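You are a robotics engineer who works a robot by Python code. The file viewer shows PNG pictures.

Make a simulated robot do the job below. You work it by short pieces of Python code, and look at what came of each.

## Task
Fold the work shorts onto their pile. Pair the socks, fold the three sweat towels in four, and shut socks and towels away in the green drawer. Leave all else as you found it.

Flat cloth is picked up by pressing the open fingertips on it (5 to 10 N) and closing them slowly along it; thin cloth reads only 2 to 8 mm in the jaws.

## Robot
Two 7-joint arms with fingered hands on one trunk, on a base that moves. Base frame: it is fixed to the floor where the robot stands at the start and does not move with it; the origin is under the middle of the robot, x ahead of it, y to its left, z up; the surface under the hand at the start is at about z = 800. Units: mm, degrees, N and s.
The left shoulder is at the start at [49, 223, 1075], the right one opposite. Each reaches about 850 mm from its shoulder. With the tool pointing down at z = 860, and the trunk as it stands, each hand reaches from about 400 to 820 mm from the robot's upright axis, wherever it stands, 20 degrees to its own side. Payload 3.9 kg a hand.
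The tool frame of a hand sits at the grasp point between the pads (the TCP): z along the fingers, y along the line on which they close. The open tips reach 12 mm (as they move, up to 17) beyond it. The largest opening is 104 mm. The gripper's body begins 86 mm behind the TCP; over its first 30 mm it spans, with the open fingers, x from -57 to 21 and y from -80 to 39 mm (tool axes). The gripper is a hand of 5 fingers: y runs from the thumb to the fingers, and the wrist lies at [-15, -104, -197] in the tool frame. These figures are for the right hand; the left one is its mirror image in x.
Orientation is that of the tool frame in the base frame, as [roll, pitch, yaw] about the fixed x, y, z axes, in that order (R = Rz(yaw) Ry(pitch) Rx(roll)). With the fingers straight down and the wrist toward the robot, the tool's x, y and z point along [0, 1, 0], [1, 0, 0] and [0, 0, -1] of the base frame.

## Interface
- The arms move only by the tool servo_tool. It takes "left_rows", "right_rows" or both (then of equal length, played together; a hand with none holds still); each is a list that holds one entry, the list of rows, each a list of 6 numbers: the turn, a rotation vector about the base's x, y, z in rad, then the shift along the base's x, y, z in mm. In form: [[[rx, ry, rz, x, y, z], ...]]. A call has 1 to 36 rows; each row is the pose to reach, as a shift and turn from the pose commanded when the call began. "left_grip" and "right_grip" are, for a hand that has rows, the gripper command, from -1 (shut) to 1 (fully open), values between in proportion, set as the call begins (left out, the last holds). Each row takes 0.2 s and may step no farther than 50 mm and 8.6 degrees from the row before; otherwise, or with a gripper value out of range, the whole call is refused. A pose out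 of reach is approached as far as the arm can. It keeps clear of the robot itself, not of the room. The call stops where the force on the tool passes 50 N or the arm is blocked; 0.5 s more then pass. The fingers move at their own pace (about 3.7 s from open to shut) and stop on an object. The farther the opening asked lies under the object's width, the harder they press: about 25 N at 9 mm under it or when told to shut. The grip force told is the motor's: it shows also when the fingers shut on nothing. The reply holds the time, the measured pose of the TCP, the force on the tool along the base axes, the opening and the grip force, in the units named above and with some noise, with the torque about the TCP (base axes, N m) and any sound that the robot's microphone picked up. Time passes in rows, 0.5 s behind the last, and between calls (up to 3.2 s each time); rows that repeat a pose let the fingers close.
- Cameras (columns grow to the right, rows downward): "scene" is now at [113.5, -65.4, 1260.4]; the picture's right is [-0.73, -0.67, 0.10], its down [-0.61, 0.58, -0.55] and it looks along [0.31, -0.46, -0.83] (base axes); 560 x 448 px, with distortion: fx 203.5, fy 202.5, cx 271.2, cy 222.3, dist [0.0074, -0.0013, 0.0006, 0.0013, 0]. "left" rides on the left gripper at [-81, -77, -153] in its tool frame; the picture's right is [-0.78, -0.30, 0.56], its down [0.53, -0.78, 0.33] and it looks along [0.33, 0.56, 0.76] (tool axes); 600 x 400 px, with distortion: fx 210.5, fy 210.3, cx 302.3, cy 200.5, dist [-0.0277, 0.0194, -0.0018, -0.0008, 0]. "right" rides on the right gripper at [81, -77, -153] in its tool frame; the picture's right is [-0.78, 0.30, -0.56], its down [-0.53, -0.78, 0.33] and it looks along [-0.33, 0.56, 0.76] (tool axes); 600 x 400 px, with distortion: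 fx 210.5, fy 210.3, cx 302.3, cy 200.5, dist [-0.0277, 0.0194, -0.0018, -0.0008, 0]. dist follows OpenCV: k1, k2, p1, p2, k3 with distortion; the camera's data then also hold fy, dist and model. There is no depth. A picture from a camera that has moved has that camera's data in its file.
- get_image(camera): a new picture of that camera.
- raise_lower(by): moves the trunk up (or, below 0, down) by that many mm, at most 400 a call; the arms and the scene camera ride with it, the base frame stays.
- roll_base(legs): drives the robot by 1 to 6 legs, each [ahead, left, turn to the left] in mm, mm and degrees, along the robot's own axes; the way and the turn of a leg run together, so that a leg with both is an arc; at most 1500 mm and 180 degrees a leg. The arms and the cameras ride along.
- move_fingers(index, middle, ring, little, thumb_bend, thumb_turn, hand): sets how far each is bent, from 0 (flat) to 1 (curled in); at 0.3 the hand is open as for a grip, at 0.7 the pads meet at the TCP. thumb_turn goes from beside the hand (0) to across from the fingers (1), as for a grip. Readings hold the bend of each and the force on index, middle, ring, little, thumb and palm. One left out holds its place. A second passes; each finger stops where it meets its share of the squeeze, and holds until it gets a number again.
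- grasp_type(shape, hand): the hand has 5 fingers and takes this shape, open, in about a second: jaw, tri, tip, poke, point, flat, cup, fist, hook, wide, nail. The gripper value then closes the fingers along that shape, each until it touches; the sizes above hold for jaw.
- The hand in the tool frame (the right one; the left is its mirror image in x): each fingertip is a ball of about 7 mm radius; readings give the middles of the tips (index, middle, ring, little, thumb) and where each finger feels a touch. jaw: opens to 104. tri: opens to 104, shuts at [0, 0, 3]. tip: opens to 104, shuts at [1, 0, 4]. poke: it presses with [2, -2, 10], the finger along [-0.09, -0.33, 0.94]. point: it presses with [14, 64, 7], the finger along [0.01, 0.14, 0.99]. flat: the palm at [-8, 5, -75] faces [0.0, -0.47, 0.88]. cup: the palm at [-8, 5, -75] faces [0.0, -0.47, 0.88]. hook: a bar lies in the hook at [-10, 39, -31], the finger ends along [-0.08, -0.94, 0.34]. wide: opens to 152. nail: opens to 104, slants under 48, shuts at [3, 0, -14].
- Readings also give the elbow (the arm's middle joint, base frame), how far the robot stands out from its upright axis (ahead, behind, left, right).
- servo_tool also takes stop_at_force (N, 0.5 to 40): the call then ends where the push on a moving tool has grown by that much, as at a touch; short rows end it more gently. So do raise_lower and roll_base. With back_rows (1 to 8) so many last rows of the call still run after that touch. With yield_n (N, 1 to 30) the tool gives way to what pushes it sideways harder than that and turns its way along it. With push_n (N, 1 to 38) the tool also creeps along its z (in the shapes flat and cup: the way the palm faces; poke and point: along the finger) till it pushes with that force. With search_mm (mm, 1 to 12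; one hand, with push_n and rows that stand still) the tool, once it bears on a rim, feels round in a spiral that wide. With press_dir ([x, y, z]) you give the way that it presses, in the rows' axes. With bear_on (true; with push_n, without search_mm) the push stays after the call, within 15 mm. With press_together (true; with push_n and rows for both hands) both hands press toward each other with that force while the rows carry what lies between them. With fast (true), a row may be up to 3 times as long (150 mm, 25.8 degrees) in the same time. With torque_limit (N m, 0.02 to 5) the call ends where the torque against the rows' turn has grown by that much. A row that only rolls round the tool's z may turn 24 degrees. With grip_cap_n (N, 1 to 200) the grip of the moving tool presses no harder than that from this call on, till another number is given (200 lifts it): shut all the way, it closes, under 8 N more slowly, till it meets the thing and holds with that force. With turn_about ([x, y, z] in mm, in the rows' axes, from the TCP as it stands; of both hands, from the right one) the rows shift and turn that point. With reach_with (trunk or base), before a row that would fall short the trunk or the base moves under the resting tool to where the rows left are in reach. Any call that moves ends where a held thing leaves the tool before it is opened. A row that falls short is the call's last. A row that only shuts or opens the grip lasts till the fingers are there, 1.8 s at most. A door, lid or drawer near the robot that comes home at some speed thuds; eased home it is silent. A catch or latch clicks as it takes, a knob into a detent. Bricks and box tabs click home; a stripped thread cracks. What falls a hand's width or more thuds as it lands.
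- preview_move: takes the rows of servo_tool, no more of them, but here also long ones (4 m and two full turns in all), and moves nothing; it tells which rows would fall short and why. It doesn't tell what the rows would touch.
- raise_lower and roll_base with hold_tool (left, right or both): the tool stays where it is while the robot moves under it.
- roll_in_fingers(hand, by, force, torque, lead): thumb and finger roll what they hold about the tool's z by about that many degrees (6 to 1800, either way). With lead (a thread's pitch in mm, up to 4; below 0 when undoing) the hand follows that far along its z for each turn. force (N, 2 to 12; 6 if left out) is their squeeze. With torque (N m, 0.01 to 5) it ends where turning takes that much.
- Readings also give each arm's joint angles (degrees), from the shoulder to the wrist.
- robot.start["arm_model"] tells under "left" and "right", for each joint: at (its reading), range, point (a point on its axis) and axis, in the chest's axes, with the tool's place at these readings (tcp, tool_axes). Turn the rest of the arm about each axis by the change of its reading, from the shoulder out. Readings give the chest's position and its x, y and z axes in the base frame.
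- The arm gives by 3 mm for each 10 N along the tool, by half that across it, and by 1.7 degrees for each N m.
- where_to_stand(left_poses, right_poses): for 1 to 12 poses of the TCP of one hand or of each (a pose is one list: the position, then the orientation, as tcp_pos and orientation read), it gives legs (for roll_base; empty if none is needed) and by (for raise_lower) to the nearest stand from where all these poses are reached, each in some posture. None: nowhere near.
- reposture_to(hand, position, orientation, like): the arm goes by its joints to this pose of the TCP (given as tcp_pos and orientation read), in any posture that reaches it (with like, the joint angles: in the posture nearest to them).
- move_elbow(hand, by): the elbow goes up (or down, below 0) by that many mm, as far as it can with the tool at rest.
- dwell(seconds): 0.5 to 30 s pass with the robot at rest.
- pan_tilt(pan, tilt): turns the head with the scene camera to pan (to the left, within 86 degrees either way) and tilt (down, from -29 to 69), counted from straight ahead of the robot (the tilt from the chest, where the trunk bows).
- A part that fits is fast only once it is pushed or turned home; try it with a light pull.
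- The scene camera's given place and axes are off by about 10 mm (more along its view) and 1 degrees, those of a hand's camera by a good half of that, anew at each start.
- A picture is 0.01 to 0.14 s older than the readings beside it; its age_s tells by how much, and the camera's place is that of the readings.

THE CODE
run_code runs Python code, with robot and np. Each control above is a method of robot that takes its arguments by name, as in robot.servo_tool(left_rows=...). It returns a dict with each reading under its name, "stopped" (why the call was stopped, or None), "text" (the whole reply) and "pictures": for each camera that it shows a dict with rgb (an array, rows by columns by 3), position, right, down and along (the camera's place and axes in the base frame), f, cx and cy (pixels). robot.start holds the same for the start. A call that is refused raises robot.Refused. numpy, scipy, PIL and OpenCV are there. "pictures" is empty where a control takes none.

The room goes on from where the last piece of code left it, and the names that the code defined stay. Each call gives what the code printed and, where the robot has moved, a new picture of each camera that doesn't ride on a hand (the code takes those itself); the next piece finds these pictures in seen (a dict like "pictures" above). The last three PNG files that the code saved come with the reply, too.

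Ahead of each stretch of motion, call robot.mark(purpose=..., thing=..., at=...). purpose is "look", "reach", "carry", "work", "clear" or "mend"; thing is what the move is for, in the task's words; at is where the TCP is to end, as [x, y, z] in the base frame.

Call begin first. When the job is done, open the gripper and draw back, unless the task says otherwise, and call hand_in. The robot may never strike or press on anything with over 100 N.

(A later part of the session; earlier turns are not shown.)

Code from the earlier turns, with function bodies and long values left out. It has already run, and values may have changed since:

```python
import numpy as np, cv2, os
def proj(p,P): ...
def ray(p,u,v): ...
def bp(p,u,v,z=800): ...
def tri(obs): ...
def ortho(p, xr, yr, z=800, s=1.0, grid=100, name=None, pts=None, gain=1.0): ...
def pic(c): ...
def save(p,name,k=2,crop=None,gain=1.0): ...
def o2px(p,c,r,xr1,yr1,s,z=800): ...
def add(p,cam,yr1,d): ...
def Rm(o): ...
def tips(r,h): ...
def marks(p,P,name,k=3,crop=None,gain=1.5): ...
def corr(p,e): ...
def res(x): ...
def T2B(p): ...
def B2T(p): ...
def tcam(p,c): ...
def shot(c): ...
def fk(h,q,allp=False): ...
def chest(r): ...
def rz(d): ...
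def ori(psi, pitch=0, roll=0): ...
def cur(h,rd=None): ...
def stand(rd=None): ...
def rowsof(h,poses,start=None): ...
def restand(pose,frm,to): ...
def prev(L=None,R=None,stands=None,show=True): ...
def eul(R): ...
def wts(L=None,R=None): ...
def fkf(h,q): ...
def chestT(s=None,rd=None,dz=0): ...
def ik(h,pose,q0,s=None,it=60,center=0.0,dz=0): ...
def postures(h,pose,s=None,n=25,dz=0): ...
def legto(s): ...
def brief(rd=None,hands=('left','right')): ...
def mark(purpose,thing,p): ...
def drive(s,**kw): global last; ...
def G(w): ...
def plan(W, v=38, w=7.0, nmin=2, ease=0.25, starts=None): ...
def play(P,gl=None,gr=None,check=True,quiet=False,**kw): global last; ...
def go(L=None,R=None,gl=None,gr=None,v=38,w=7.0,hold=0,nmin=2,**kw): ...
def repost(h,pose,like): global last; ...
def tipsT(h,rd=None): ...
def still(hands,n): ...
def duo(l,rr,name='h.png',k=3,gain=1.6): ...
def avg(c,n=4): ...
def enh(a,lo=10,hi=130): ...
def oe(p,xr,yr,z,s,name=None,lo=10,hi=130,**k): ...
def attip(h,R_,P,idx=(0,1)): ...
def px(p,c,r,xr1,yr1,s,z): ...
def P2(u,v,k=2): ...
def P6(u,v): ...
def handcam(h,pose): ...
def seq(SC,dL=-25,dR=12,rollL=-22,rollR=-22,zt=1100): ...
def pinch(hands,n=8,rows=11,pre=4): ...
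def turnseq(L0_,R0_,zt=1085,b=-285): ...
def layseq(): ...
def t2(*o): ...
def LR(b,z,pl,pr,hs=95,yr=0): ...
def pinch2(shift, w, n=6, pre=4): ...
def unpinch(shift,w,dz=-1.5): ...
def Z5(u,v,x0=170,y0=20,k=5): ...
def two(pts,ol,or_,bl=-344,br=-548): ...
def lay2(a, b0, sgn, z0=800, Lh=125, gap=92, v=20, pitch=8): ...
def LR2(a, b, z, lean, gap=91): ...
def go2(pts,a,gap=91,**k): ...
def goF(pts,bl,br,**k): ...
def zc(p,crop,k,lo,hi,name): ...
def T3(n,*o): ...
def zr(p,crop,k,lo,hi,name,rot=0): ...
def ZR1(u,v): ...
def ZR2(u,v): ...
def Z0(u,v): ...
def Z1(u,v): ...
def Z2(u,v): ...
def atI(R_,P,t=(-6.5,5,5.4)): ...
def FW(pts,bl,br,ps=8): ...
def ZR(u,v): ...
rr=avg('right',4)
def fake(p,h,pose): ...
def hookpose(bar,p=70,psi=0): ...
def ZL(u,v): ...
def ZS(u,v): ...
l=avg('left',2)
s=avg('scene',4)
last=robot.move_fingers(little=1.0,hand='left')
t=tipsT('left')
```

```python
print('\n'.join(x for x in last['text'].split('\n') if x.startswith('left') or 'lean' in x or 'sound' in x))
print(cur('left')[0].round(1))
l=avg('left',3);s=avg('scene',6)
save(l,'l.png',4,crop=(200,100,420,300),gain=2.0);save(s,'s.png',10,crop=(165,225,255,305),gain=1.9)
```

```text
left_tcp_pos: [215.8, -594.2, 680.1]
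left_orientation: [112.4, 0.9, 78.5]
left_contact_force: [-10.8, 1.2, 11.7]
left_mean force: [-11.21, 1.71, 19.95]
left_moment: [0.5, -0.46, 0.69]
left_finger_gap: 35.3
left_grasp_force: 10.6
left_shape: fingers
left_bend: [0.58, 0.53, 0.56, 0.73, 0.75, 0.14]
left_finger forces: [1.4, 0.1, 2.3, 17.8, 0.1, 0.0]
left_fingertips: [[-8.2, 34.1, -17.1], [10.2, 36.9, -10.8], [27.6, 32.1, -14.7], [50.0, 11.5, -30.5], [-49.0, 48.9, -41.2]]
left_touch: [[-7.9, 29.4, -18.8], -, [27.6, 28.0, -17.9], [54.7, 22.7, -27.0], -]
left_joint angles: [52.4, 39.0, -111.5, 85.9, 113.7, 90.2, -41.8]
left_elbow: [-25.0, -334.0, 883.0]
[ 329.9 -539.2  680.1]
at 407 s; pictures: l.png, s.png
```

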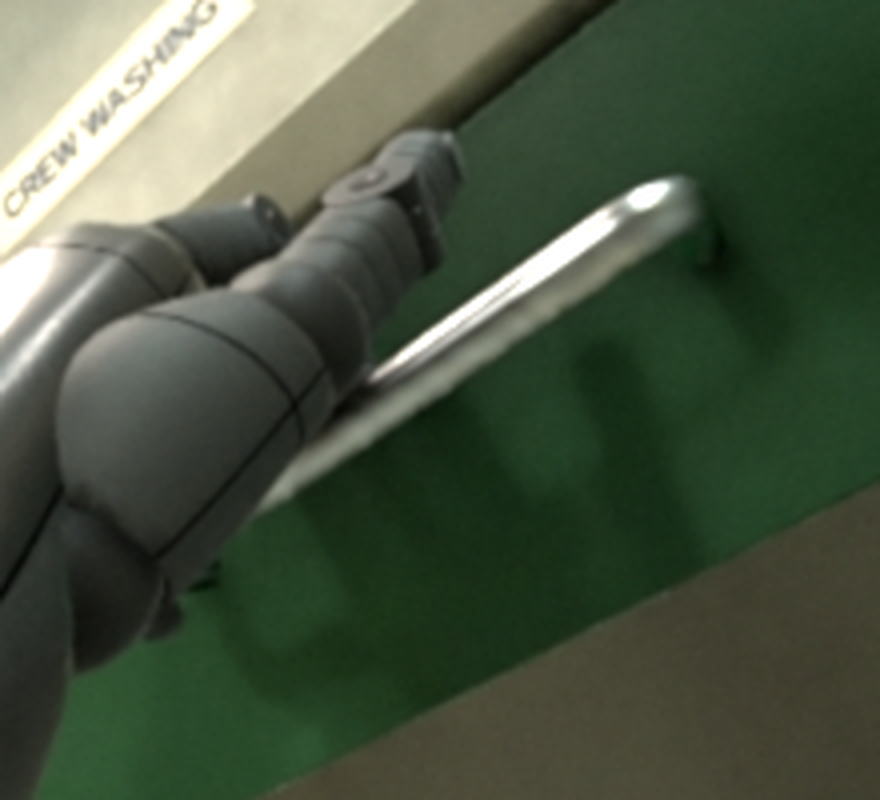

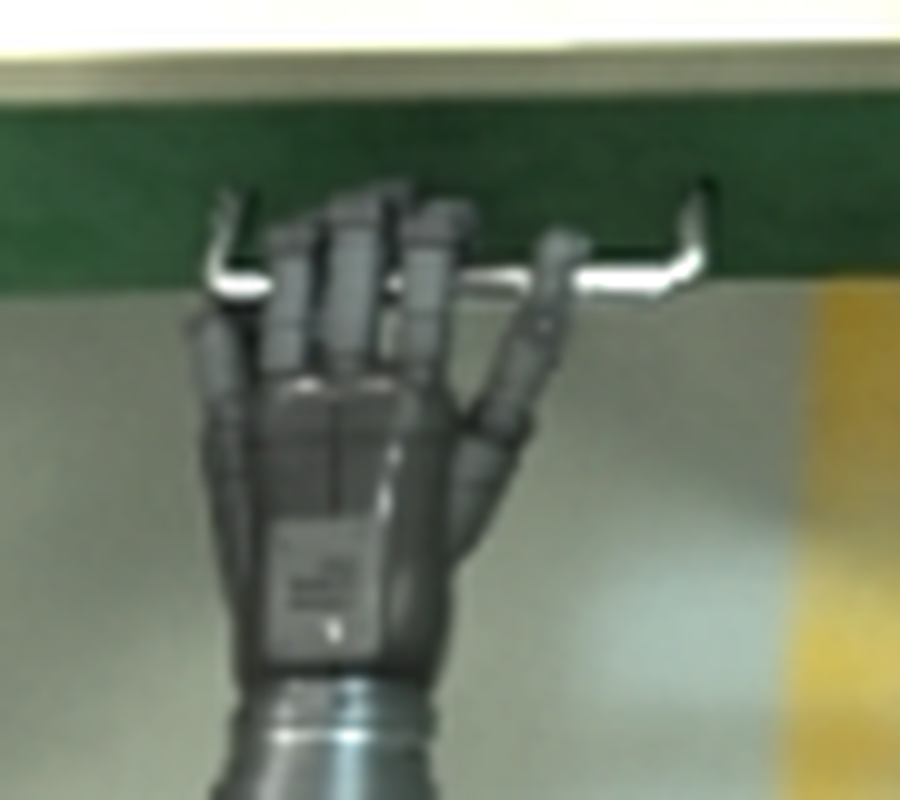

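```python
go(L=[hookpose([314,-528,738],68),hookpose([316,-528,748],68)],v=10)
last=robot.move_fingers(little=1.0,hand='left');print(last['left_bend'],tipsT('left').round(),last['left_finger forces'])
t=tipsT('left')
if t[3][0]<296:
    go(L=[hookpose([324,-528,734],68),hookpose([324,-528,712],68)],v=8,stop_at_force=8)
    print(tipsT('left').round(),last.get('left_touch'))
```

```text
t 408.2 stopped None stand [-192.4 -743.8   -0.4] chestz 1082.2 {}
  left [ 332.7 -535.6  693.7] z [ 0.92 -0.02 -0.39] psi 2 F [-4.7  3.3  1.3] gap 35.5 grip 4.4 ff [0.0, 0.0, 0.0, 8.8, 0.0, 0.0] q [55, 41, -113, 90, 115, 90, -42]
  extra {'left_touch': [None, None, None, [53.2, 9.3, -24.0], None], "left joints allow a turn about the tool's z of": [120.0, -160.0], 'stops so far': 3}
[0.59, 0.53, 0.58, 0.86, 0.75, 0.14] [[ 333. -544.  730.]
 [ 342. -527.  732.]
 [ 335. -509.  729.]
 [ 295. -499.  696.]
 [ 317. -585.  756.]] [0.0, 0.1, 0.0, 0.1, 0.0, 0.0]
t 411.1 stopped None stand [-192.4 -743.9   -0.4] chestz 1082.1 {}
  left [ 337.4 -537.7  664.5] z [ 0.93  0.   -0.37] psi 1 F [3.5 0.8 0.4] gap 35.5 grip 0.3 ff [0.0, 0.0, 0.0, 0.0, 0.6, 0.0] q [52, 37, -112, 81, 114, 90, -40]
  extra {'left_touch': [None, None, None, None, [-46.6, 37.8, -38.7]], "left joints allow a turn about the tool's z of": [130.0, -160.0], 'stops so far': 3}
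[[ 333. -545.  701.]
 [ 341. -527.  703.]
 [ 334. -510.  700.]
 [ 294. -501.  666.]
 [ 316. -586.  725.]] [None, None, None, None, [-46.6, 37.8, -38.7]]
at 411 s; pictures: scene
```

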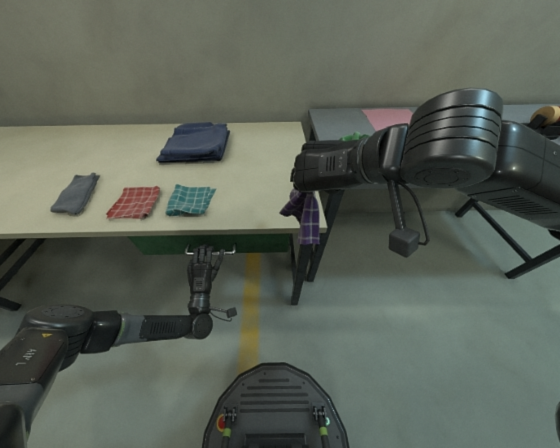

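```python
p,R_=cur('left')
mark('work','green drawer (open)',p+[-160,0,0])
P=[(p+[-d,0,0],R_) for d in (2,5,9,14,21,30,42,57,75,94,113,131,146,156,160)]
play({'left':P},yield_n=10)
print(tipsT('left').round(),last.get('left_touch'))
l=avg('left',2);s=avg('scene',4)
save(l,'l.png',2,gain=1.7);save(s,'s.png',3,crop=(80,170,400,370),gain=1.6)
```

```text
t 414.5 stopped None stand [-192.3 -743.9   -0.4] chestz 1082.0 {}
  left [ 185.4 -536.6  663.4] z [ 0.89 -0.01 -0.46] psi -1 F [22.7  1.6 -2.2] gap 35.8 grip 9.4 ff [11.5, 0.0, 7.5, 0.1, 0.0, 0.0] q [39, 46, -114, 102, 103, 101, -51]
  extra {'left_touch': [[-9.1, 40.9, -21.4], None, [29.0, 39.9, -21.0], None, None], "left joints allow a turn about the tool's z of": [120.0, -160.0], 'stops so far': 3}
[[ 189. -545.  702.]
 [ 193. -526.  701.]
 [ 188. -509.  699.]
 [ 143. -499.  669.]
 [ 171. -585.  725.]] [[-9.1, 40.9, -21.4], None, [29.0, 39.9, -21.0], None, None]
at 415 s; pictures: scene, l.png, s.png
```

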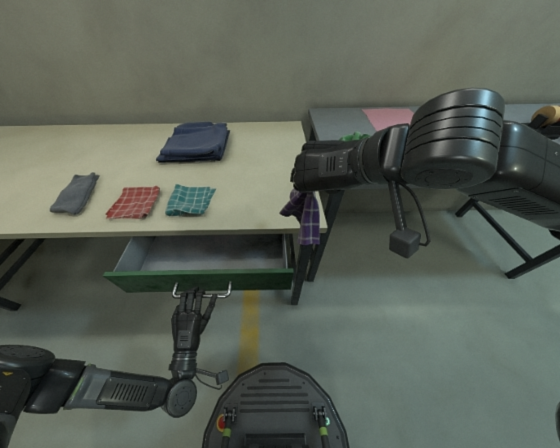

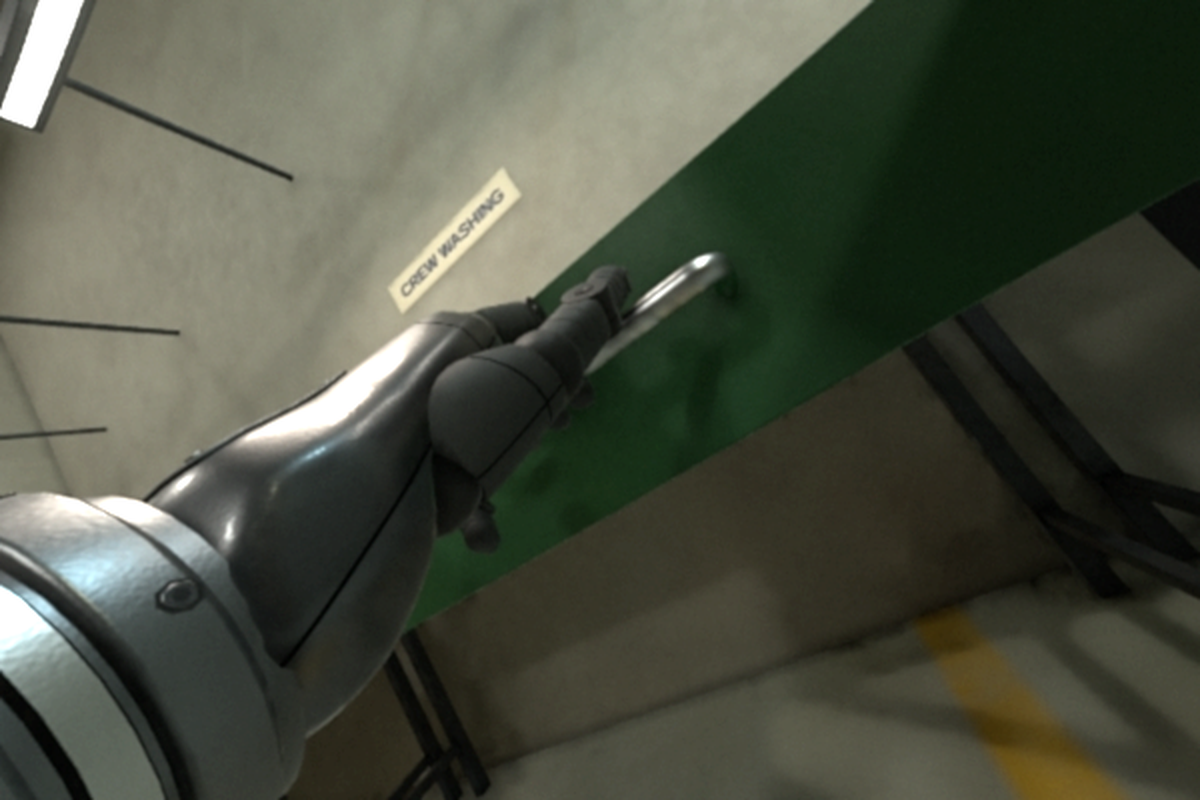

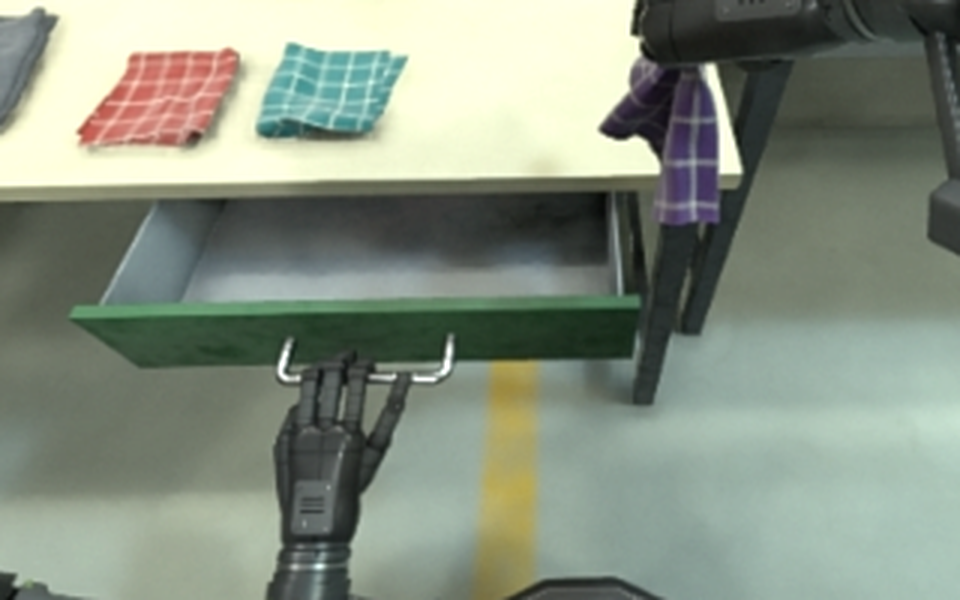

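```python
p,R_=cur('left')
P=[(p+[-d,d*0.04,0],R_) for d in np.linspace(10,155,15)]
mark('work','green drawer (open)',P[-1][0])
play({'left':P},stop_at_force=15)
print(tipsT('left').round(),last.get('left_touch'))
l=avg('left',2);s=avg('scene',6)
save(s,'s.png',3,crop=(60,170,380,420),gain=1.6)
```

```text
t 421.1 stopped None stand [-192.3 -743.9   -0.4] chestz 1082.1 {}
  left [  30.  -533.2  663.4] z [ 0.89 -0.01 -0.46] psi -2 F [22.6 -5.4 -2.6] gap 35.0 grip 8.8 ff [11.2, 0.0, 7.7, 0.0, 0.0, 0.0] q [3, 50, -94, 104, 77, 102, -56]
  extra {'left_touch': [[-9.8, 41.0, -22.2], None, [28.0, 41.0, -22.8], None, None], "left joints allow a turn about the tool's z of": [110.0, -60.0], 'stops so far': 3}
[[  32. -542.  703.]
 [  37. -523.  701.]
 [  33. -506.  699.]
 [ -12. -495.  669.]
 [  15. -582.  725.]] [[-9.8, 41.0, -22.2], None, [28.0, 41.0, -22.8], None, None]
at 421 s; pictures: scene, s.png
```

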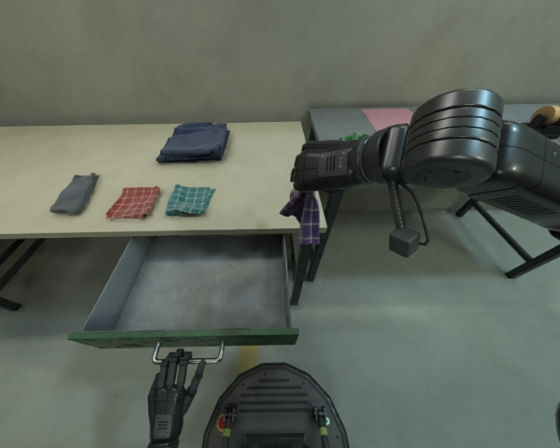

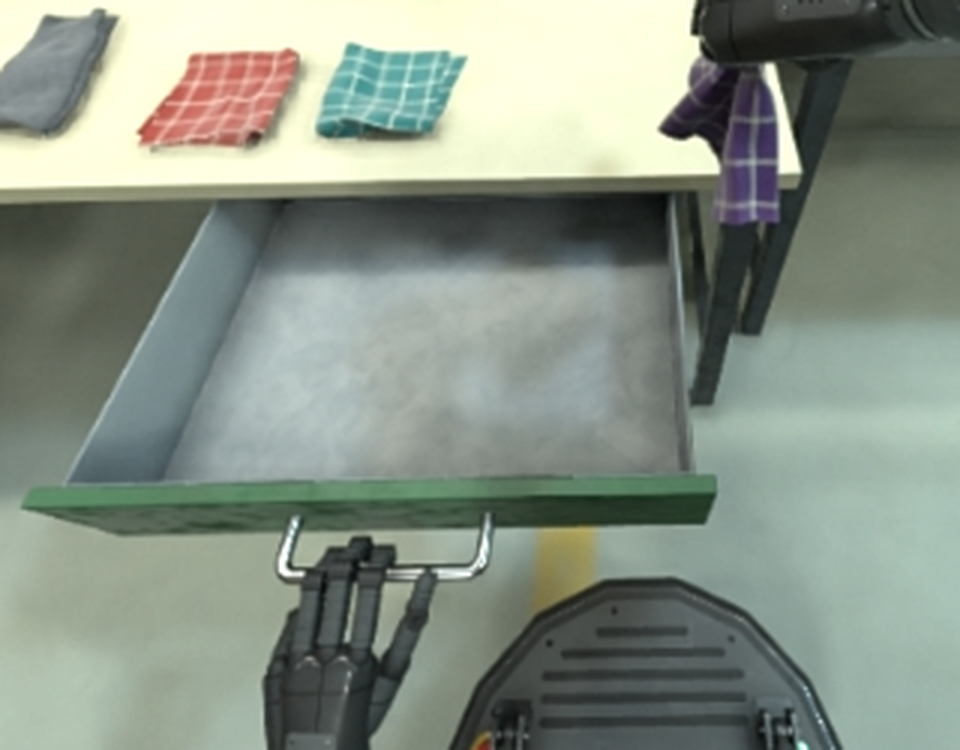

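```python
def ZSb(u,v,z): return bp(s,60+u/3-.5,170+v/3-.5,z).round()
print('front top',ZSb(40,488,769),ZSb(712,476,769),'wall tops',[ZSb(u,v,762) for u,v in((72,484),(218,205),(688,470),(672,195))])
for z in (650,655,660,665): print(z,ZSb(165,478,z),ZSb(285,203,z),ZSb(678,470,z))
p,R_=cur('left')
mark('clear','green drawer',p+[-20,20,110])
go(L=[(p+[9,0,0],R_),(p+[9,0,30],R_),(p+[-15,5,70],R_),([35,-530,830],ori(-25,48,10))],v=24)
mark('reach','purple sweat towel (near end of the fold)',[235,-745,890])
last=robot.grasp_type(shape='jaw',hand='left')
go(L=[([120,-610,875],ori(-60,20,42)),([228,-738,885],ori(-92,0,68))],R=[([285,-785,1035],ori(87,0,-55)),([305,-745,1040],ori(88,0,-68))],gl=G(70),v=30,w=7)
l=avg('left',4);rr=avg('right',4);s=avg('scene',4)
save(l,'l.png',2,gain=1.8);save(rr,'r.png',2,gain=1.8)
```

```text
front top [  75. -284.  769.] [  73. -804.  769.] wall tops [array([  79., -301.,  762.]), array([ 351., -299.,  762.]), array([  79., -786.,  762.]), array([ 352., -789.,  762.])]
650 [ 109. -293.  650.] [ 436. -291.  650.] [ 106. -785.  650.]
655 [ 108. -297.  655.] [ 432. -294.  655.] [ 104. -784.  655.]
660 [ 106. -300.  660.] [ 429. -298.  660.] [ 103. -784.  660.]
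665 [ 105. -304.  665.] [ 425. -301.  665.] [ 102. -784.  665.]
NOT MOVED {'left hand would fall short': 'row 8, 9 (row 8: joint 4 at its end (1 is at the shoulder); short by 7.0 mm and 1.0 degrees; the last pose is in reach with the trunk moved by 50.0 mm; with reach_with the robot looks for a place from which the rows are in reach)'}
Traceback (most recent call last):
  File "code143", line 6, in <module>
    go(L=[(p+[9,0,0],R_),(p+[9,0,30],R_),(p+[-15,5,70],R_),([35,-530,830],ori(-25,48,10))],v=24)
    ~~^^^^^^^^^^^^^^^^^^^^^^^^^^^^^^^^^^^^^^^^^^^^^^^^^^^^^^^^^^^^^^^^^^^^^^^^^^^^^^^^^^^^^^^^^^
  File "code11", line 38, in go
    return play(P,gl,gr,**kw)
  File "code11", line 27, in play
    if bad: print('NOT MOVED',bad);raise RuntimeError('falls short')
                                   ^^^^^^^^^^^^^^^^^^^^^^^^^^^^^^^^^
RuntimeError: falls short
at 421 s; pictures: scene
```

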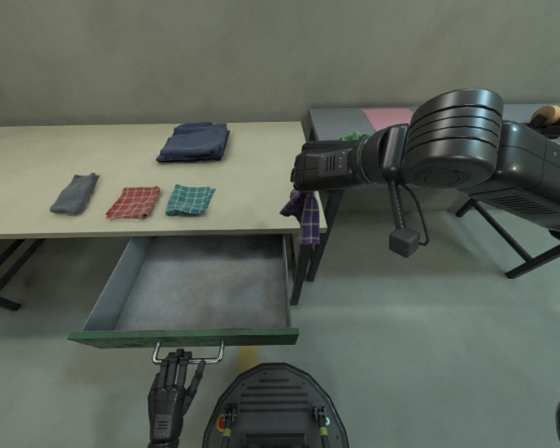

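```python
mark('clear','green drawer',[45,-520,805])
go(L=[(p+[9,0,0],R_),(p+[9,0,30],R_),([25,-528,745],ori(-10,64,0)),([45,-520,808],ori(-28,66,4))],v=24)
mark('reach','purple sweat towel (near end of the fold)',[228,-738,885])
last=robot.grasp_type(shape='jaw',hand='left')
WL=[([100,-540,862],ori(-52,52,20)),([175,-640,880],ori(-76,24,48)),([228,-738,885],ori(-92,0,68))]
WR=[([278,-800,1033],ori(86,0,-50)),([292,-770,1037],ori(87,0,-60)),([305,-745,1040],ori(88,0,-68))]
o=prev(L=WL,R=WR,show=False);print(o['text'].split('left fingertips')[0])
q=np.array(last['left_joint angles'],float)
for w in plan({'left':WL,'right':WR},30,7,2)['left'][::2]:
    q,e,m,el=ik('left',w,q);print(q.round(),round(e),el.round(),'wrist',(w[0]+w[1]@[15,-104,-197]).round(),'cam',(w[0]+w[1]@[-81,-77,-153]).round(),'thumb',(w[0]+w[1]@[0,-60,0]).round())
```

```text
t 424.0 stopped None stand [-192.3 -743.9   -0.4] chestz 1082.1 {}
  left [  37.4 -518.2  809.4] z [ 0.85 -0.37 -0.39] psi -27 F [3.8 0.7 0. ] gap 35.5 grip 0.0 ff [0.1, 0.1, 0.0, 0.0, 0.0, 0.0] q [8, 81, -95, 129, 61, 86, -46]
  extra {"left joints allow a turn about the tool's z of": [100.0, -70.0], 'stops so far': 3}
left hand would fall short: row 1, 2, 3 (row 1: joint 4 at its end (1 is at the shoulder); short by 10.0 mm and 2.0 degrees; another posture of the arm reaches the last pose; with reach_with the robot looks for a place from which the rows are in reach)

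[ 10.  83. -94. 132.  63.  82. -47.] 0 [-138. -196. 1019.] wrist [-148. -411.  805.] cam [-143. -519.  807.] thumb [  25. -507.  763.]
[ 18.  96. -86. 144.  73.  60. -48.] 0 [-140. -191. 1090.] wrist [ -91. -403.  879.] cam [-100. -510.  861.] thumb [  66. -508.  806.]
[ 27.  95. -77. 144.  96.  40. -71.] 62 [-138. -191. 1087.] wrist [ -43. -434.  925.] cam [ -58. -532.  879.] thumb [ 109. -528.  829.]
[  36.   80.  -70.  144.  147.   38. -130.] 103 [ -96. -201. 1012.] wrist [  -8. -495.  956.] cam [ -24. -576.  885.] thumb [ 146. -568.  848.]
[  68.   61.  -93.  144.  164.   54. -153.] 67 [  14. -245.  987.] wrist [  20. -552.  970.] cam [   9. -612.  880.] thumb [ 182. -609.  863.]
[  95.   41. -117.  144.  164.   65. -151.] 15 [ 117. -319. 1054.] wrist [  44. -603.  973.] cam [  42. -641.  871.] thumb [ 216. -654.  878.]
[ 109.   28. -129.  141.  164.   69. -142.] 20 [ 153. -384. 1125.] wrist [  55. -628.  973.] cam [  59. -655.  867.] thumb [ 230. -678.  885.]
at 425 s; pictures: scene
```

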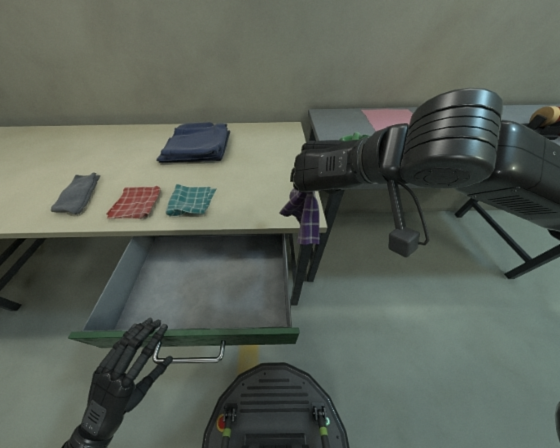

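```python
def byw(w,R_): return (np.array(w,float)-R_@[15,-104,-197],R_)
WL=[byw([-135,-365,838],ori(-36,64,6)),byw([-55,-335,850],ori(-48,58,14)),byw([40,-370,880],ori(-62,44,26)),byw([125,-500,930],ori(-79,22,48)),([345,-738,885],ori(-92,0,68))]
WR=[([285,-812,1032],ori(86,0,-45)),([320,-795,1034],ori(86,0,-50)),([360,-775,1036],ori(87,0,-56)),([395,-757,1038],ori(87,0,-62)),([422,-745,1040],ori(88,0,-68))]
o=prev(L=WL,R=WR,show=False);print(o['text'].split('left fingertips')[0])
PP=plan({'left':WL,'right':WR},34,7,2)
for w in PP['left'][:8]: print((w[0]+w[1]@[0,-60,2]).round(),end=' ')
mark('reach','purple sweat towel (near end of the fold)',WL[-1][0])
go(L=WL,R=WR,gl=G(70),v=34,w=7)
l=avg('left',4);rr=avg('right',4);s=avg('scene',4)
save(l,'l.png',2,gain=1.8);save(rr,'r.png',2,gain=1.8)
```

```text
every row is in reach

[  19. -500.  765.] [  24. -484.  785.] [  42. -469.  790.] [  78. -457.  785.] [ 112. -453.  782.] [ 144. -460.  778.] [ 173. -473.  776.] [ 200. -488.  780.] t 429.7 stopped None stand [-192.3 -743.9   -0.4] chestz 1080.7 {}
  left [ 345.2 -738.5  884.1] z [ 0.93 -0.03 -0.38] psi -92 F [3.9 0.9 0.1] gap 69.1 grip 0.1 ff [0.0, 0.0, 0.0, 0.0, 0.1, 0.0] q [119, 25, -136, 121, 164, 47, -127]
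  right [ 422.4 -744.8 1038.7] z [ 0.93 -0.03 -0.37] psi 88 F [-0.8 -0.5  0.7] gap 0.0 grip 25.1 ff [0.1, 0.1, 0.1, 0.0, 0.0, 0.0] q [90, 30, -71, 107, 38, -50, -27]
  extra {"left joints allow a turn about the tool's z of": [10.0, -200.0], "right joints allow a turn about the tool's z of": [110.0, -200.0], 'stops so far': 3}
at 430 s; pictures: scene, l.png, r.png
```

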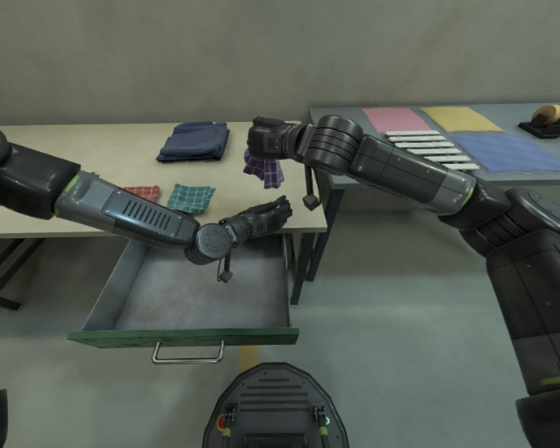

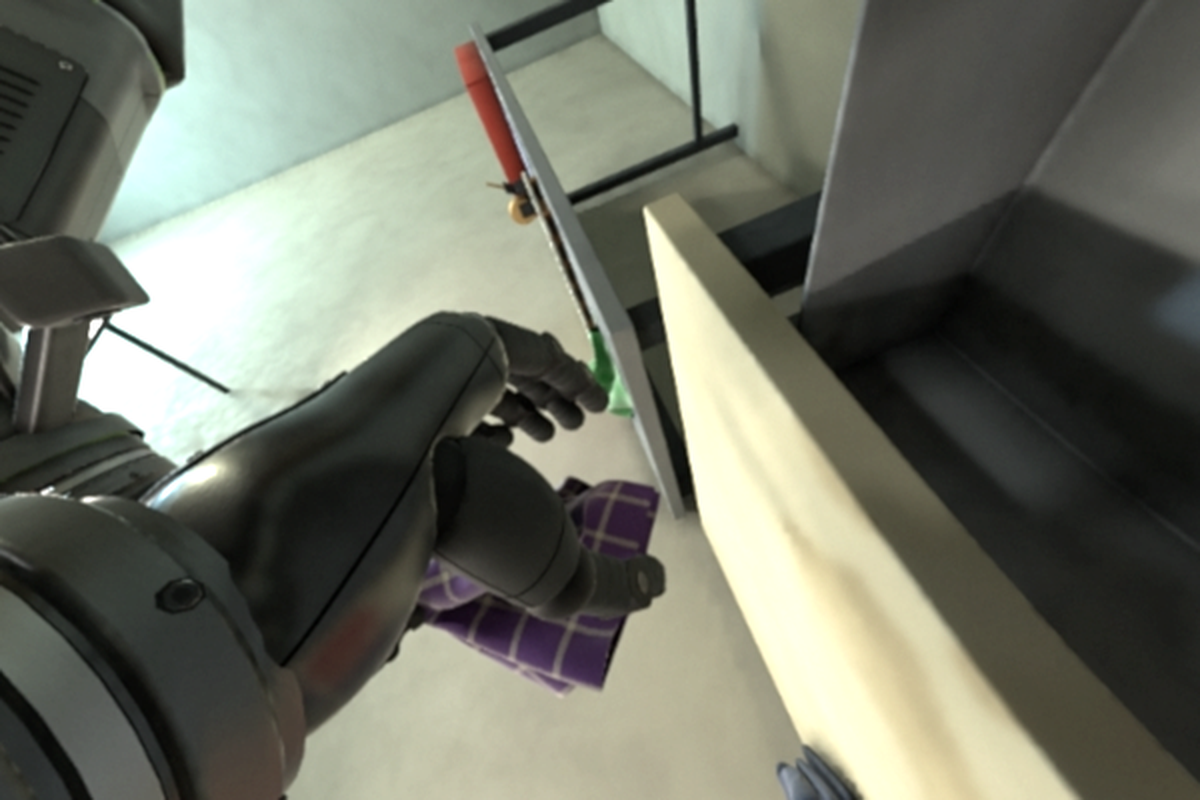

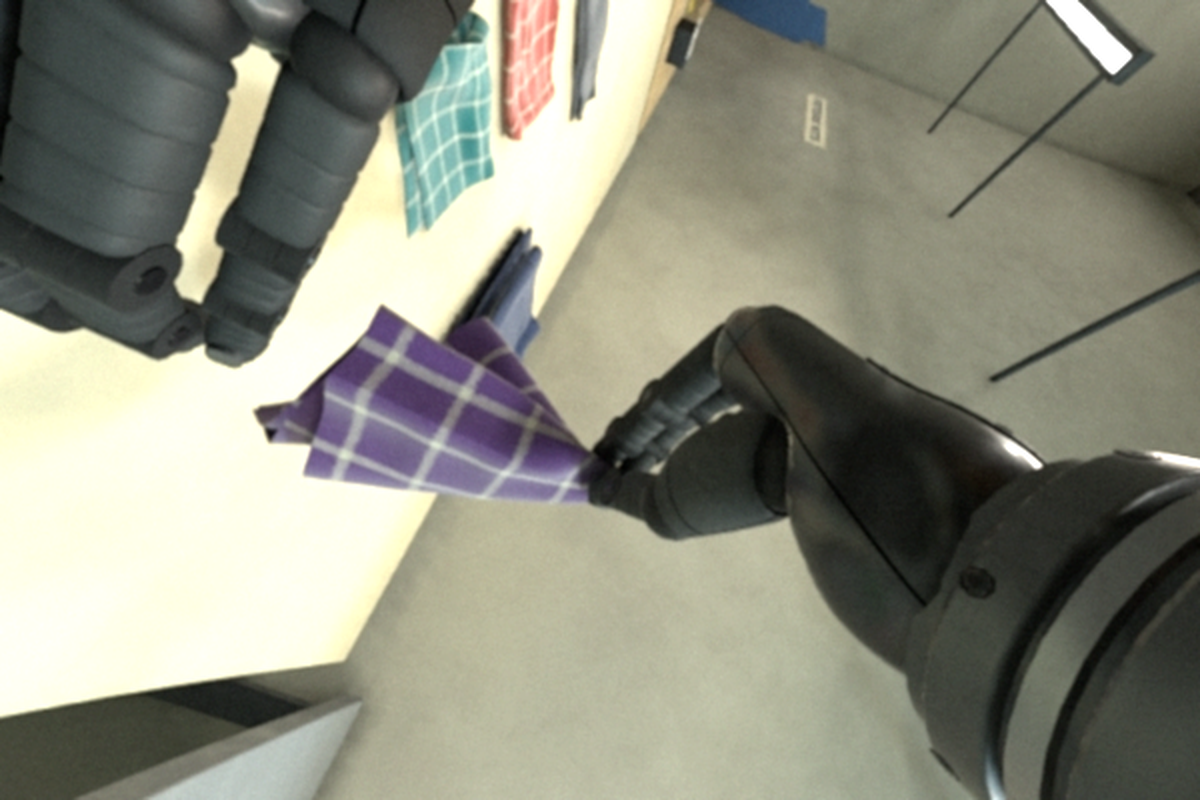

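```python
l=avg('left',6);rr=avg('right',6);s=avg('scene',10)
zr(s,(235,135,300,200),14,5,130,'s.png');zr(rr,(115,135,305,260),6,5,160,'r.png')
print('back corner',bp(l,975/2,275/2,660).round(),bp(l,1025/2,188/2,660).round())
def rigid(pr,Rr,d=(88,0,14)):
    return (np.asarray(pr,float)+Rr@np.array(d,float),Rr@rz(180)),(np.asarray(pr,float),Rr)
pr,Rr=cur('right')
print(np.round(Rr@rz(180),2),np.round(ori(-92,0,68),2))
def LRr(a,b,z,ln,rl): # left pose is the right one moved along its x and turned half round
    Rr=ori(90,ln,rl);return (np.array([a,b,z],float)+Rr@[88,0,14],Rr@np.diag([-1,-1,1.])),(np.array([a,b,z],float),Rr)
W=[LRr(422,-745,1039,0,-68),LRr(340,-745,1020,0,-35),LRr(230,-745,960,0,0),LRr(205,-745,810,-22,0),LRr(205,-680,750,-28,0),LRr(205,-610,695,-28,0)]
o=prev(L=[w[0] for w in W],R=[w[1] for w in W],show=False);print(o['text'].split('left fingertips')[0])
q=np.array(last['left_joint angles'],float)
PP=plan({'left':[w[0] for w in W],'right':[w[1] for w in W]},40,8,2)
for w in PP['left'][::2]:
    q,e,m,el=ik('left',w,q);print(q.round(),round(e),el.round())
postures('left',W[0][0],n=14);
```

```text
back corner [ 378. -785.  660.] [ 330. -787.  660.]
[[ 0.37 -0.04  0.93]
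 [-0.02 -1.   -0.03]
 [ 0.93 -0.   -0.37]] [[ 0.37 -0.03  0.93]
 [-0.01 -1.   -0.03]
 [ 0.93  0.   -0.37]]
left hand would fall short: row 2 (row 2: joint 3, 5 at its end (1 is at the shoulder); short by 107.0 mm and 28.0 degrees; another posture of the arm reaches the last pose; with reach_with the robot looks for a place from which the rows are in reach)

[ 124.   21. -140.  119.  164.   46. -120.] 0 [ 147. -418. 1198.]
[ 135.   13. -146.  113.  164.   39. -104.] 0 [ 126. -459. 1259.]
[ 144.   10. -147.  113.  164.   27.  -91.] 22 [  97. -477. 1298.]
[ 153.   10. -147.  120.  164.   15.  -76.] 16 [  58. -477. 1334.]
[ 157.   13. -145.  123.  164.    1.  -66.] 0 [  39. -457. 1343.]
[ 157.   18. -140.  126.  164.  -11.  -57.] 0 [  35. -435. 1340.]
[ 151.   22. -136.  125.  164.  -20.  -51.] 0 [  56. -411. 1315.]
[ 136.   29. -137.  132.  158.   -4.  -60.] 0 [ 100. -374. 1245.]
[ 108.   39. -132.  129.  145.    2.  -71.] 0 [ 123. -326. 1109.]
[  81.   56. -113.  123.  138.  -13.  -84.] 0 [  51. -260. 1012.]
[  63.   64.  -98.  115.  145.  -25. -102.] 0 [  -6. -236.  979.]
[  57.   66.  -95.  111.  149.  -30. -110.] 0 [ -22. -231.  974.]
left [  49.   14.  -35.  112. -153.   62.  118.] margin 11 elbow [  85. -455.  845.]
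left [ 56.  21. -45. 112.  28. -57. -51.] margin 32 elbow [ 101. -417.  878.]
left [ 84.  35. -81. 112.  23. -44. -15.] margin 32 elbow [ 136. -352. 1013.]
at 431 s; pictures: scene, s.png, r.png
```

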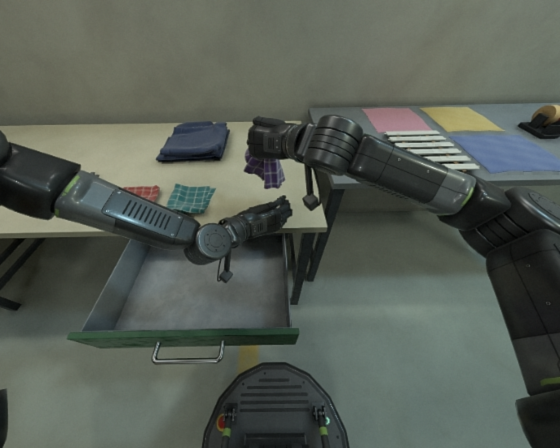

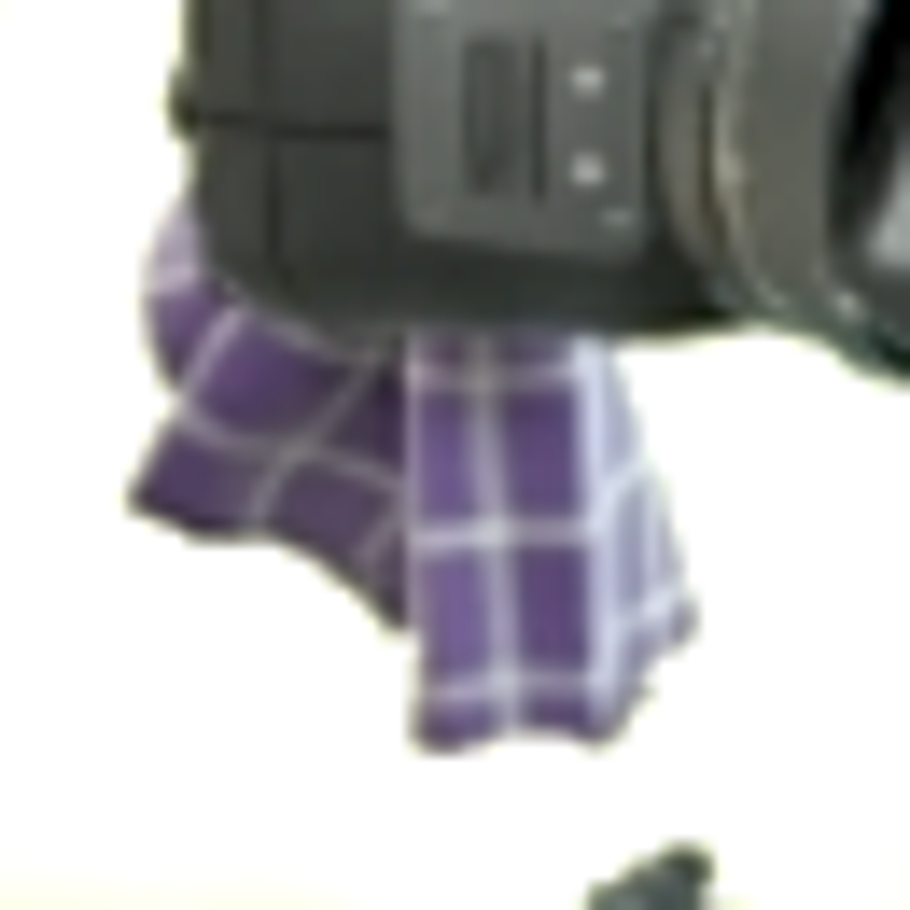

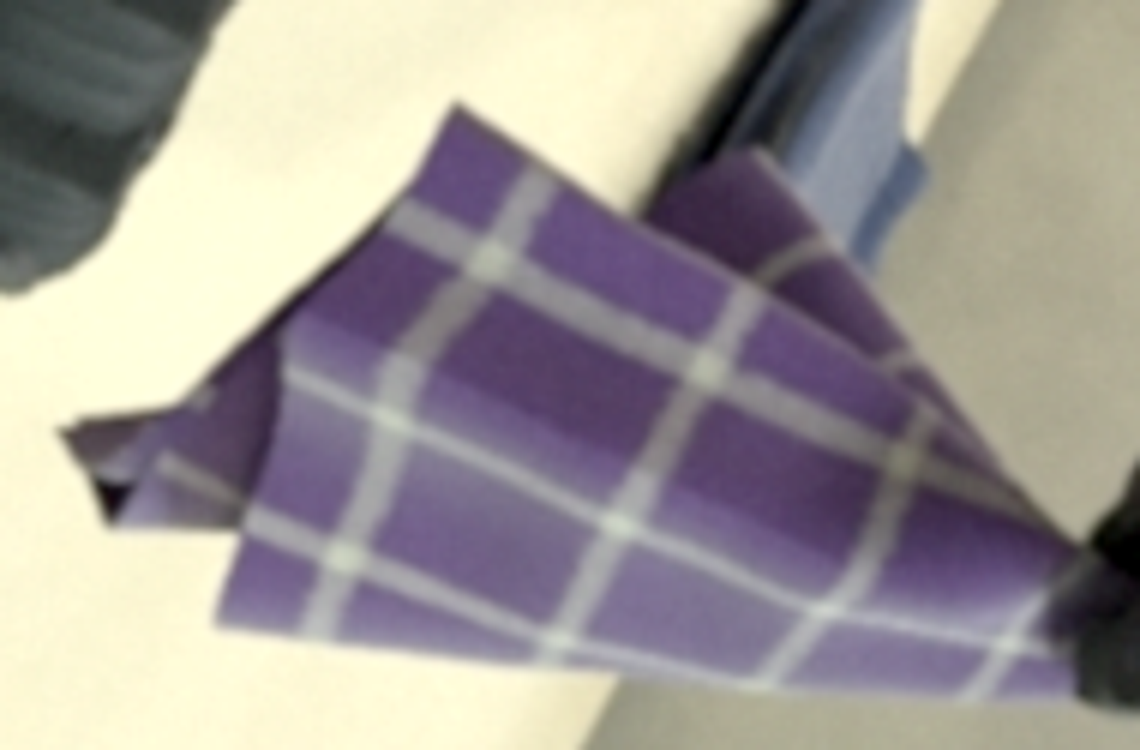

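```python
def fkT(h,q):
    c,C=chestT(None);pp,RR,P,A=fkf(h,np.array(q,float));return c+C@pp,C@RR,c+C@P[3]
def ZR(u,v): return (rr,115+u/6-.5,135+v/6-.5)
def ZS(u,v): return (s,235+u/14-.5,135+v/14-.5)
T3('s5 x1',ZR(492,260),ZS(503,688));T3('s5 x2',ZR(707,370),ZS(495,535));T3('s5 edge',ZR(392,212),ZS(510,735))
T3('left crease',ZR(458,102),ZS(430,750));T3('mid crease',ZR(292,318),ZS(600,745));T3('s6 x1',ZR(390,420),ZS(610,680));T3('s7 x1',ZR(345,555),ZS(660,615));T3('right crease',ZR(217,625),ZS(690,635))
q0=np.array(last['left_joint angles'],float)
tgt=(np.array([355,-742,893.]),ori(-92,0,68))
for like in ([80,33,-78,118,22,-45,-20],[110,30,-118,118,5,-45,20]):
    q1,e,m,el=ik('left',tgt,like);print(q1.round(),e,el.round())
    for f in np.linspace(0,1,9):
        p_,R_,el=fkT('left',q0+(q1-q0)*f);print('  ',p_.round(),'cam',(p_+R_@[-81,-77,-153]).round(),'thumb',(p_+R_@[0,-42,2]).round(),'little',(p_+R_@[43,42,-12]).round())
print(B2T(np.array(last['right_elbow'])).round(),(pr+Rr@[81,-77,-153]).round(),(pr+Rr@[-15,-104,-197]).round())
```

```text
s5 x1 [ 384. -750.  946.] [1.3 1.3]
s5 x2 [ 394. -749.  972.] [0.3 0.3]
s5 edge [ 382. -751.  935.] [0.3 0.3]
left crease [ 378. -735.  934.] [0.4 0.4]
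mid crease [ 379. -768.  935.] [0.9 0.9]
s6 x1 [ 387. -771.  945.] [2. 2.]
s7 x1 [ 413. -781.  939.] [0.6 0.6]
right crease [ 434. -790.  919.] [2.1 2.1]
[ 71.  37. -77. 119.  12. -44. -15.] 0.053050885387553974 [ 106. -339.  954.]
   [ 344. -737.  885.] cam [ 175. -653.  868.] thumb [ 348. -695.  884.] little [ 348. -779.  929.]
   [ 291. -812.  897.] cam [ 151. -686.  873.] thumb [ 306. -773.  888.] little [ 287. -845.  948.]
   [ 236. -854.  907.] cam [ 130. -700.  878.] thumb [ 259. -822.  894.] little [ 227. -881.  962.]
   [ 195. -871.  907.] cam [ 119. -700.  880.] thumb [ 224. -843.  894.] little [ 183. -896.  962.]
   [ 180. -871.  896.] cam [ 119. -693.  879.] thumb [ 211. -845.  885.] little [ 165. -899.  949.]
   [ 196. -860.  881.] cam [ 128. -683.  878.] thumb [ 226. -832.  874.] little [ 178. -894.  930.]
   [ 238. -839.  871.] cam [ 143. -674.  876.] thumb [ 264. -806.  869.] little [ 223. -878.  916.]
   [ 296. -801.  874.] cam [ 162. -667.  875.] thumb [ 313. -762.  875.] little [ 289. -844.  917.]
   [ 355. -742.  893.] cam [ 186. -659.  875.] thumb [ 358. -700.  892.] little [ 358. -784.  937.]
[ 103.   35. -115.  119.   -4.  -42.   26.] 0.028167986846288393 [ 142. -352. 1091.]
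   [ 344. -737.  885.] cam [ 175. -653.  868.] thumb [ 348. -695.  884.] little [ 348. -779.  929.]
   [ 299. -795.  894.] cam [ 156. -672.  874.] thumb [ 313. -757.  886.] little [ 296. -830.  945.]
   [ 247. -825.  889.] cam [ 137. -671.  879.] thumb [ 269. -791.  878.] little [ 242. -857.  941.]
   [ 209. -828.  870.] cam [ 125. -658.  880.] thumb [ 235. -797.  860.] little [ 201. -863.  920.]
   [ 197. -813.  844.] cam [ 124. -642.  879.] thumb [ 225. -783.  837.] little [ 188. -855.  888.]
   [ 216. -792.  823.] cam [ 130. -632.  878.] thumb [ 242. -759.  823.] little [ 208. -840.  861.]
   [ 257. -771.  820.] cam [ 142. -631.  875.] thumb [ 278. -735.  825.] little [ 253. -822.  854.]
   [ 309. -755.  843.] cam [ 161. -640.  872.] thumb [ 321. -715.  849.] little [ 310. -804.  879.]
   [ 355. -742.  893.] cam [ 186. -659.  875.] thumb [ 358. -700.  892.] little [ 358. -784.  937.]
[  144. -1118.  1042.] [ 247. -815. 1020.] [ 241. -842. 1126.]
at 431 s; pictures: none, as the robot has not moved
```

```python
mark('reach','purple sweat towel (near end of the fold)',[405,-757,949])
repost('left',(np.array([358,-752,893.]),ori(-92,0,68)),[74,36,-80,118,12,-44,-12])
go(L=[([385,-757,918],ori(-92,0,68)),([405,-757,949],ori(-92,0,68))],gl=G(60),v=16)
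l=avg('left',3);rr=avg('right',3);s=avg('scene',6)
save(l,'l.png',4,crop=(200,130,420,350),gain=2.2);save(rr,'r.png',3,crop=(40,80,340,300),gain=1.8)
```

```text
t 435.3 stopped None stand [-192.4 -743.9   -0.4] chestz 1082.3 {}
  left [ 357.9 -751.8  893.1] z [ 0.93 -0.03 -0.37] psi -92 F [3.8 1.  0.1] gap 69.1 grip 0.0 ff [0.1, 0.1, 0.0, 0.0, 0.0, 0.1] q [72, 36, -79, 118, 11, -45, -14]
  extra {'stops so far': 3}
t 436.7 stopped None stand [-192.3 -743.9   -0.4] chestz 1082.3 {}
  left [ 404.4 -757.4  948.7] z [ 0.93 -0.03 -0.38] psi -92 F [ 4.   1.  -0.1] gap 59.5 grip 0.1 ff [0.0, 0.0, 0.1, 0.0, 0.0, 0.0] q [82, 33, -79, 110, 25, -42, -19]
  extra {"left joints allow a turn about the tool's z of": [60.0, -90.0], 'stops so far': 3}
at 437 s; pictures: scene, l.png, r.png
```

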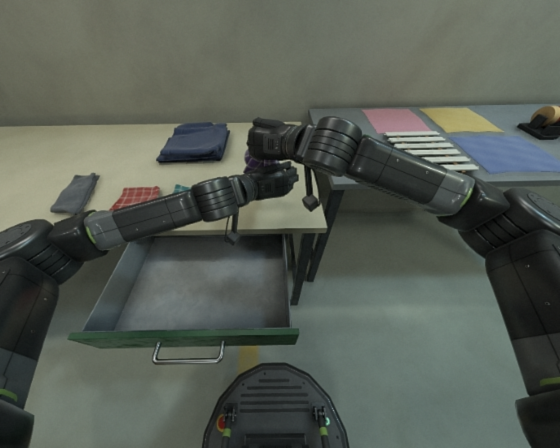

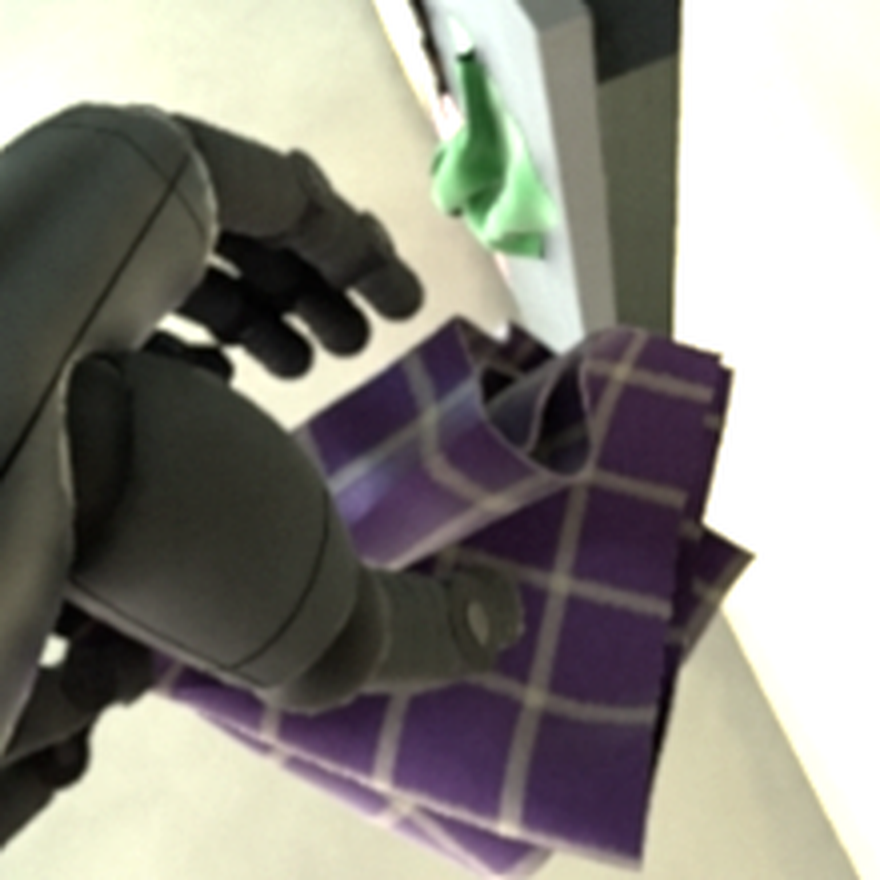

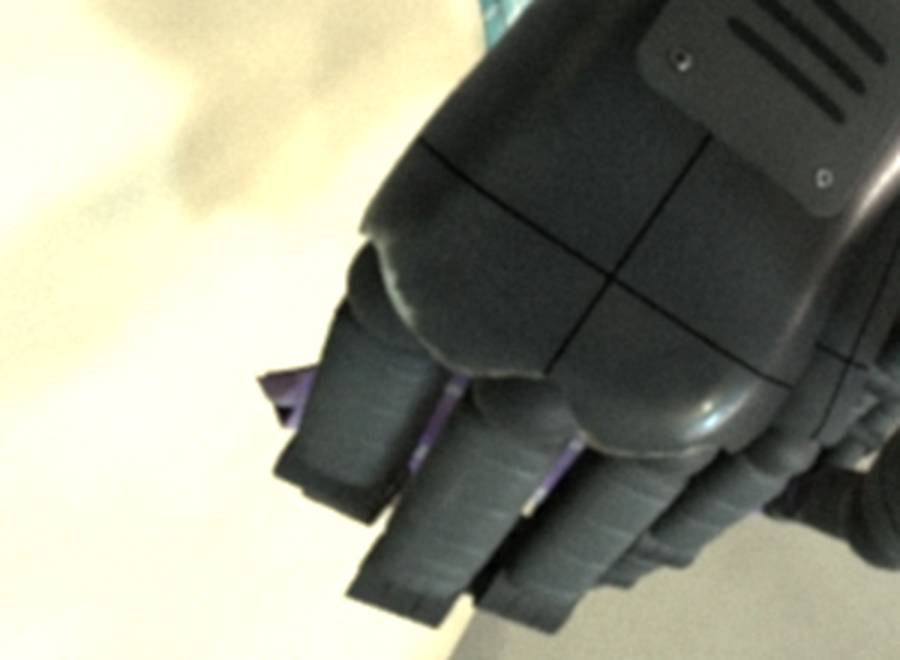

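```python
play(still(['left'],12),gl=-1,check=False)
pl,Rl=cur('left');pr,Rr=cur('right');dL=Rr.T@(pl-pr);RLrel=Rr.T@Rl;print(dL.round(1))
def LRr(a,b,z,ln,rl,d=None):
    R2=ori(90,ln,rl);P=np.array([a,b,z],float);return (P+R2@(dL if d is None else d),R2@np.diag([-1,-1,1.])),(P,R2)
dd=np.array([dL[0],0,dL[2]])
W=[LRr(385,-745,1030,0,-50,dd*[1,0,1]+[0,dL[1]*.6,0]),LRr(310,-745,1010,0,-26,dd),LRr(215,-745,950,-4,-8,dd)]
o=prev(L=[w[0] for w in W],R=[w[1] for w in W],show=False);print(o['text'].split('left fingertips')[0])
mark('carry','purple sweat towel',W[-1][1][0])
go(L=[w[0] for w in W],R=[w[1] for w in W],v=26,w=6)
l=avg('left',3);rr=avg('right',3);s=avg('scene',6)
save(l,'l.png',2,gain=1.9);save(rr,'r.png',2,gain=1.9);save(s,'s.png',5,crop=(190,190,350,350),gain=1.6)
```

```text
t 441.7 stopped None stand [-192.3 -743.9   -0.4] chestz 1082.3 {}
  left [ 404.5 -757.2  948.9] z [ 0.93 -0.03 -0.37] psi -92 F [4.1 0.9 0.1] gap 0.0 grip 25.0 ff [0.0, 0.1, 0.0, 0.0, 0.1, 0.1] q [82, 34, -79, 110, 25, -42, -19]
  extra {'left_mean force': [4.16, 0.08, 0.04], 'right_mean force': [-1.01, -0.12, 0.32], "left joints allow a turn about the tool's z of": [60.0, -90.0], 'stops so far': 3}
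[ 90.  -13.5  17.7]
every row is in reach

t 445.6 stopped None stand [-192.3 -743.9   -0.4] chestz 1081.7 {}
  left [ 129.2 -746.7  920.1] z [ 0.14 -0.07 -0.99] psi -90 F [ 2.  -0.2  0.1] gap 0.0 grip 25.2 ff [0.0, 0.1, 0.0, 0.1, 0.0, 0.0] q [89, 39, -73, 135, 82, -62, 5]
  right [ 215.6 -744.8  950.6] z [ 0.14 -0.07 -0.99] psi 90 F [-1.7  0.2  0.3] gap 0.0 grip 24.7 ff [0.0, 0.1, 0.1, 0.0, 0.1, 0.1] q [92, 30, -69, 113, 91, -75, -10]
  extra {"left joints allow a turn about the tool's z of": [70.0, -30.0], "right joints allow a turn about the tool's z of": [100.0, -160.0], 'stops so far': 3}
at 446 s; pictures: scene, l.png, r.png, s.png
```

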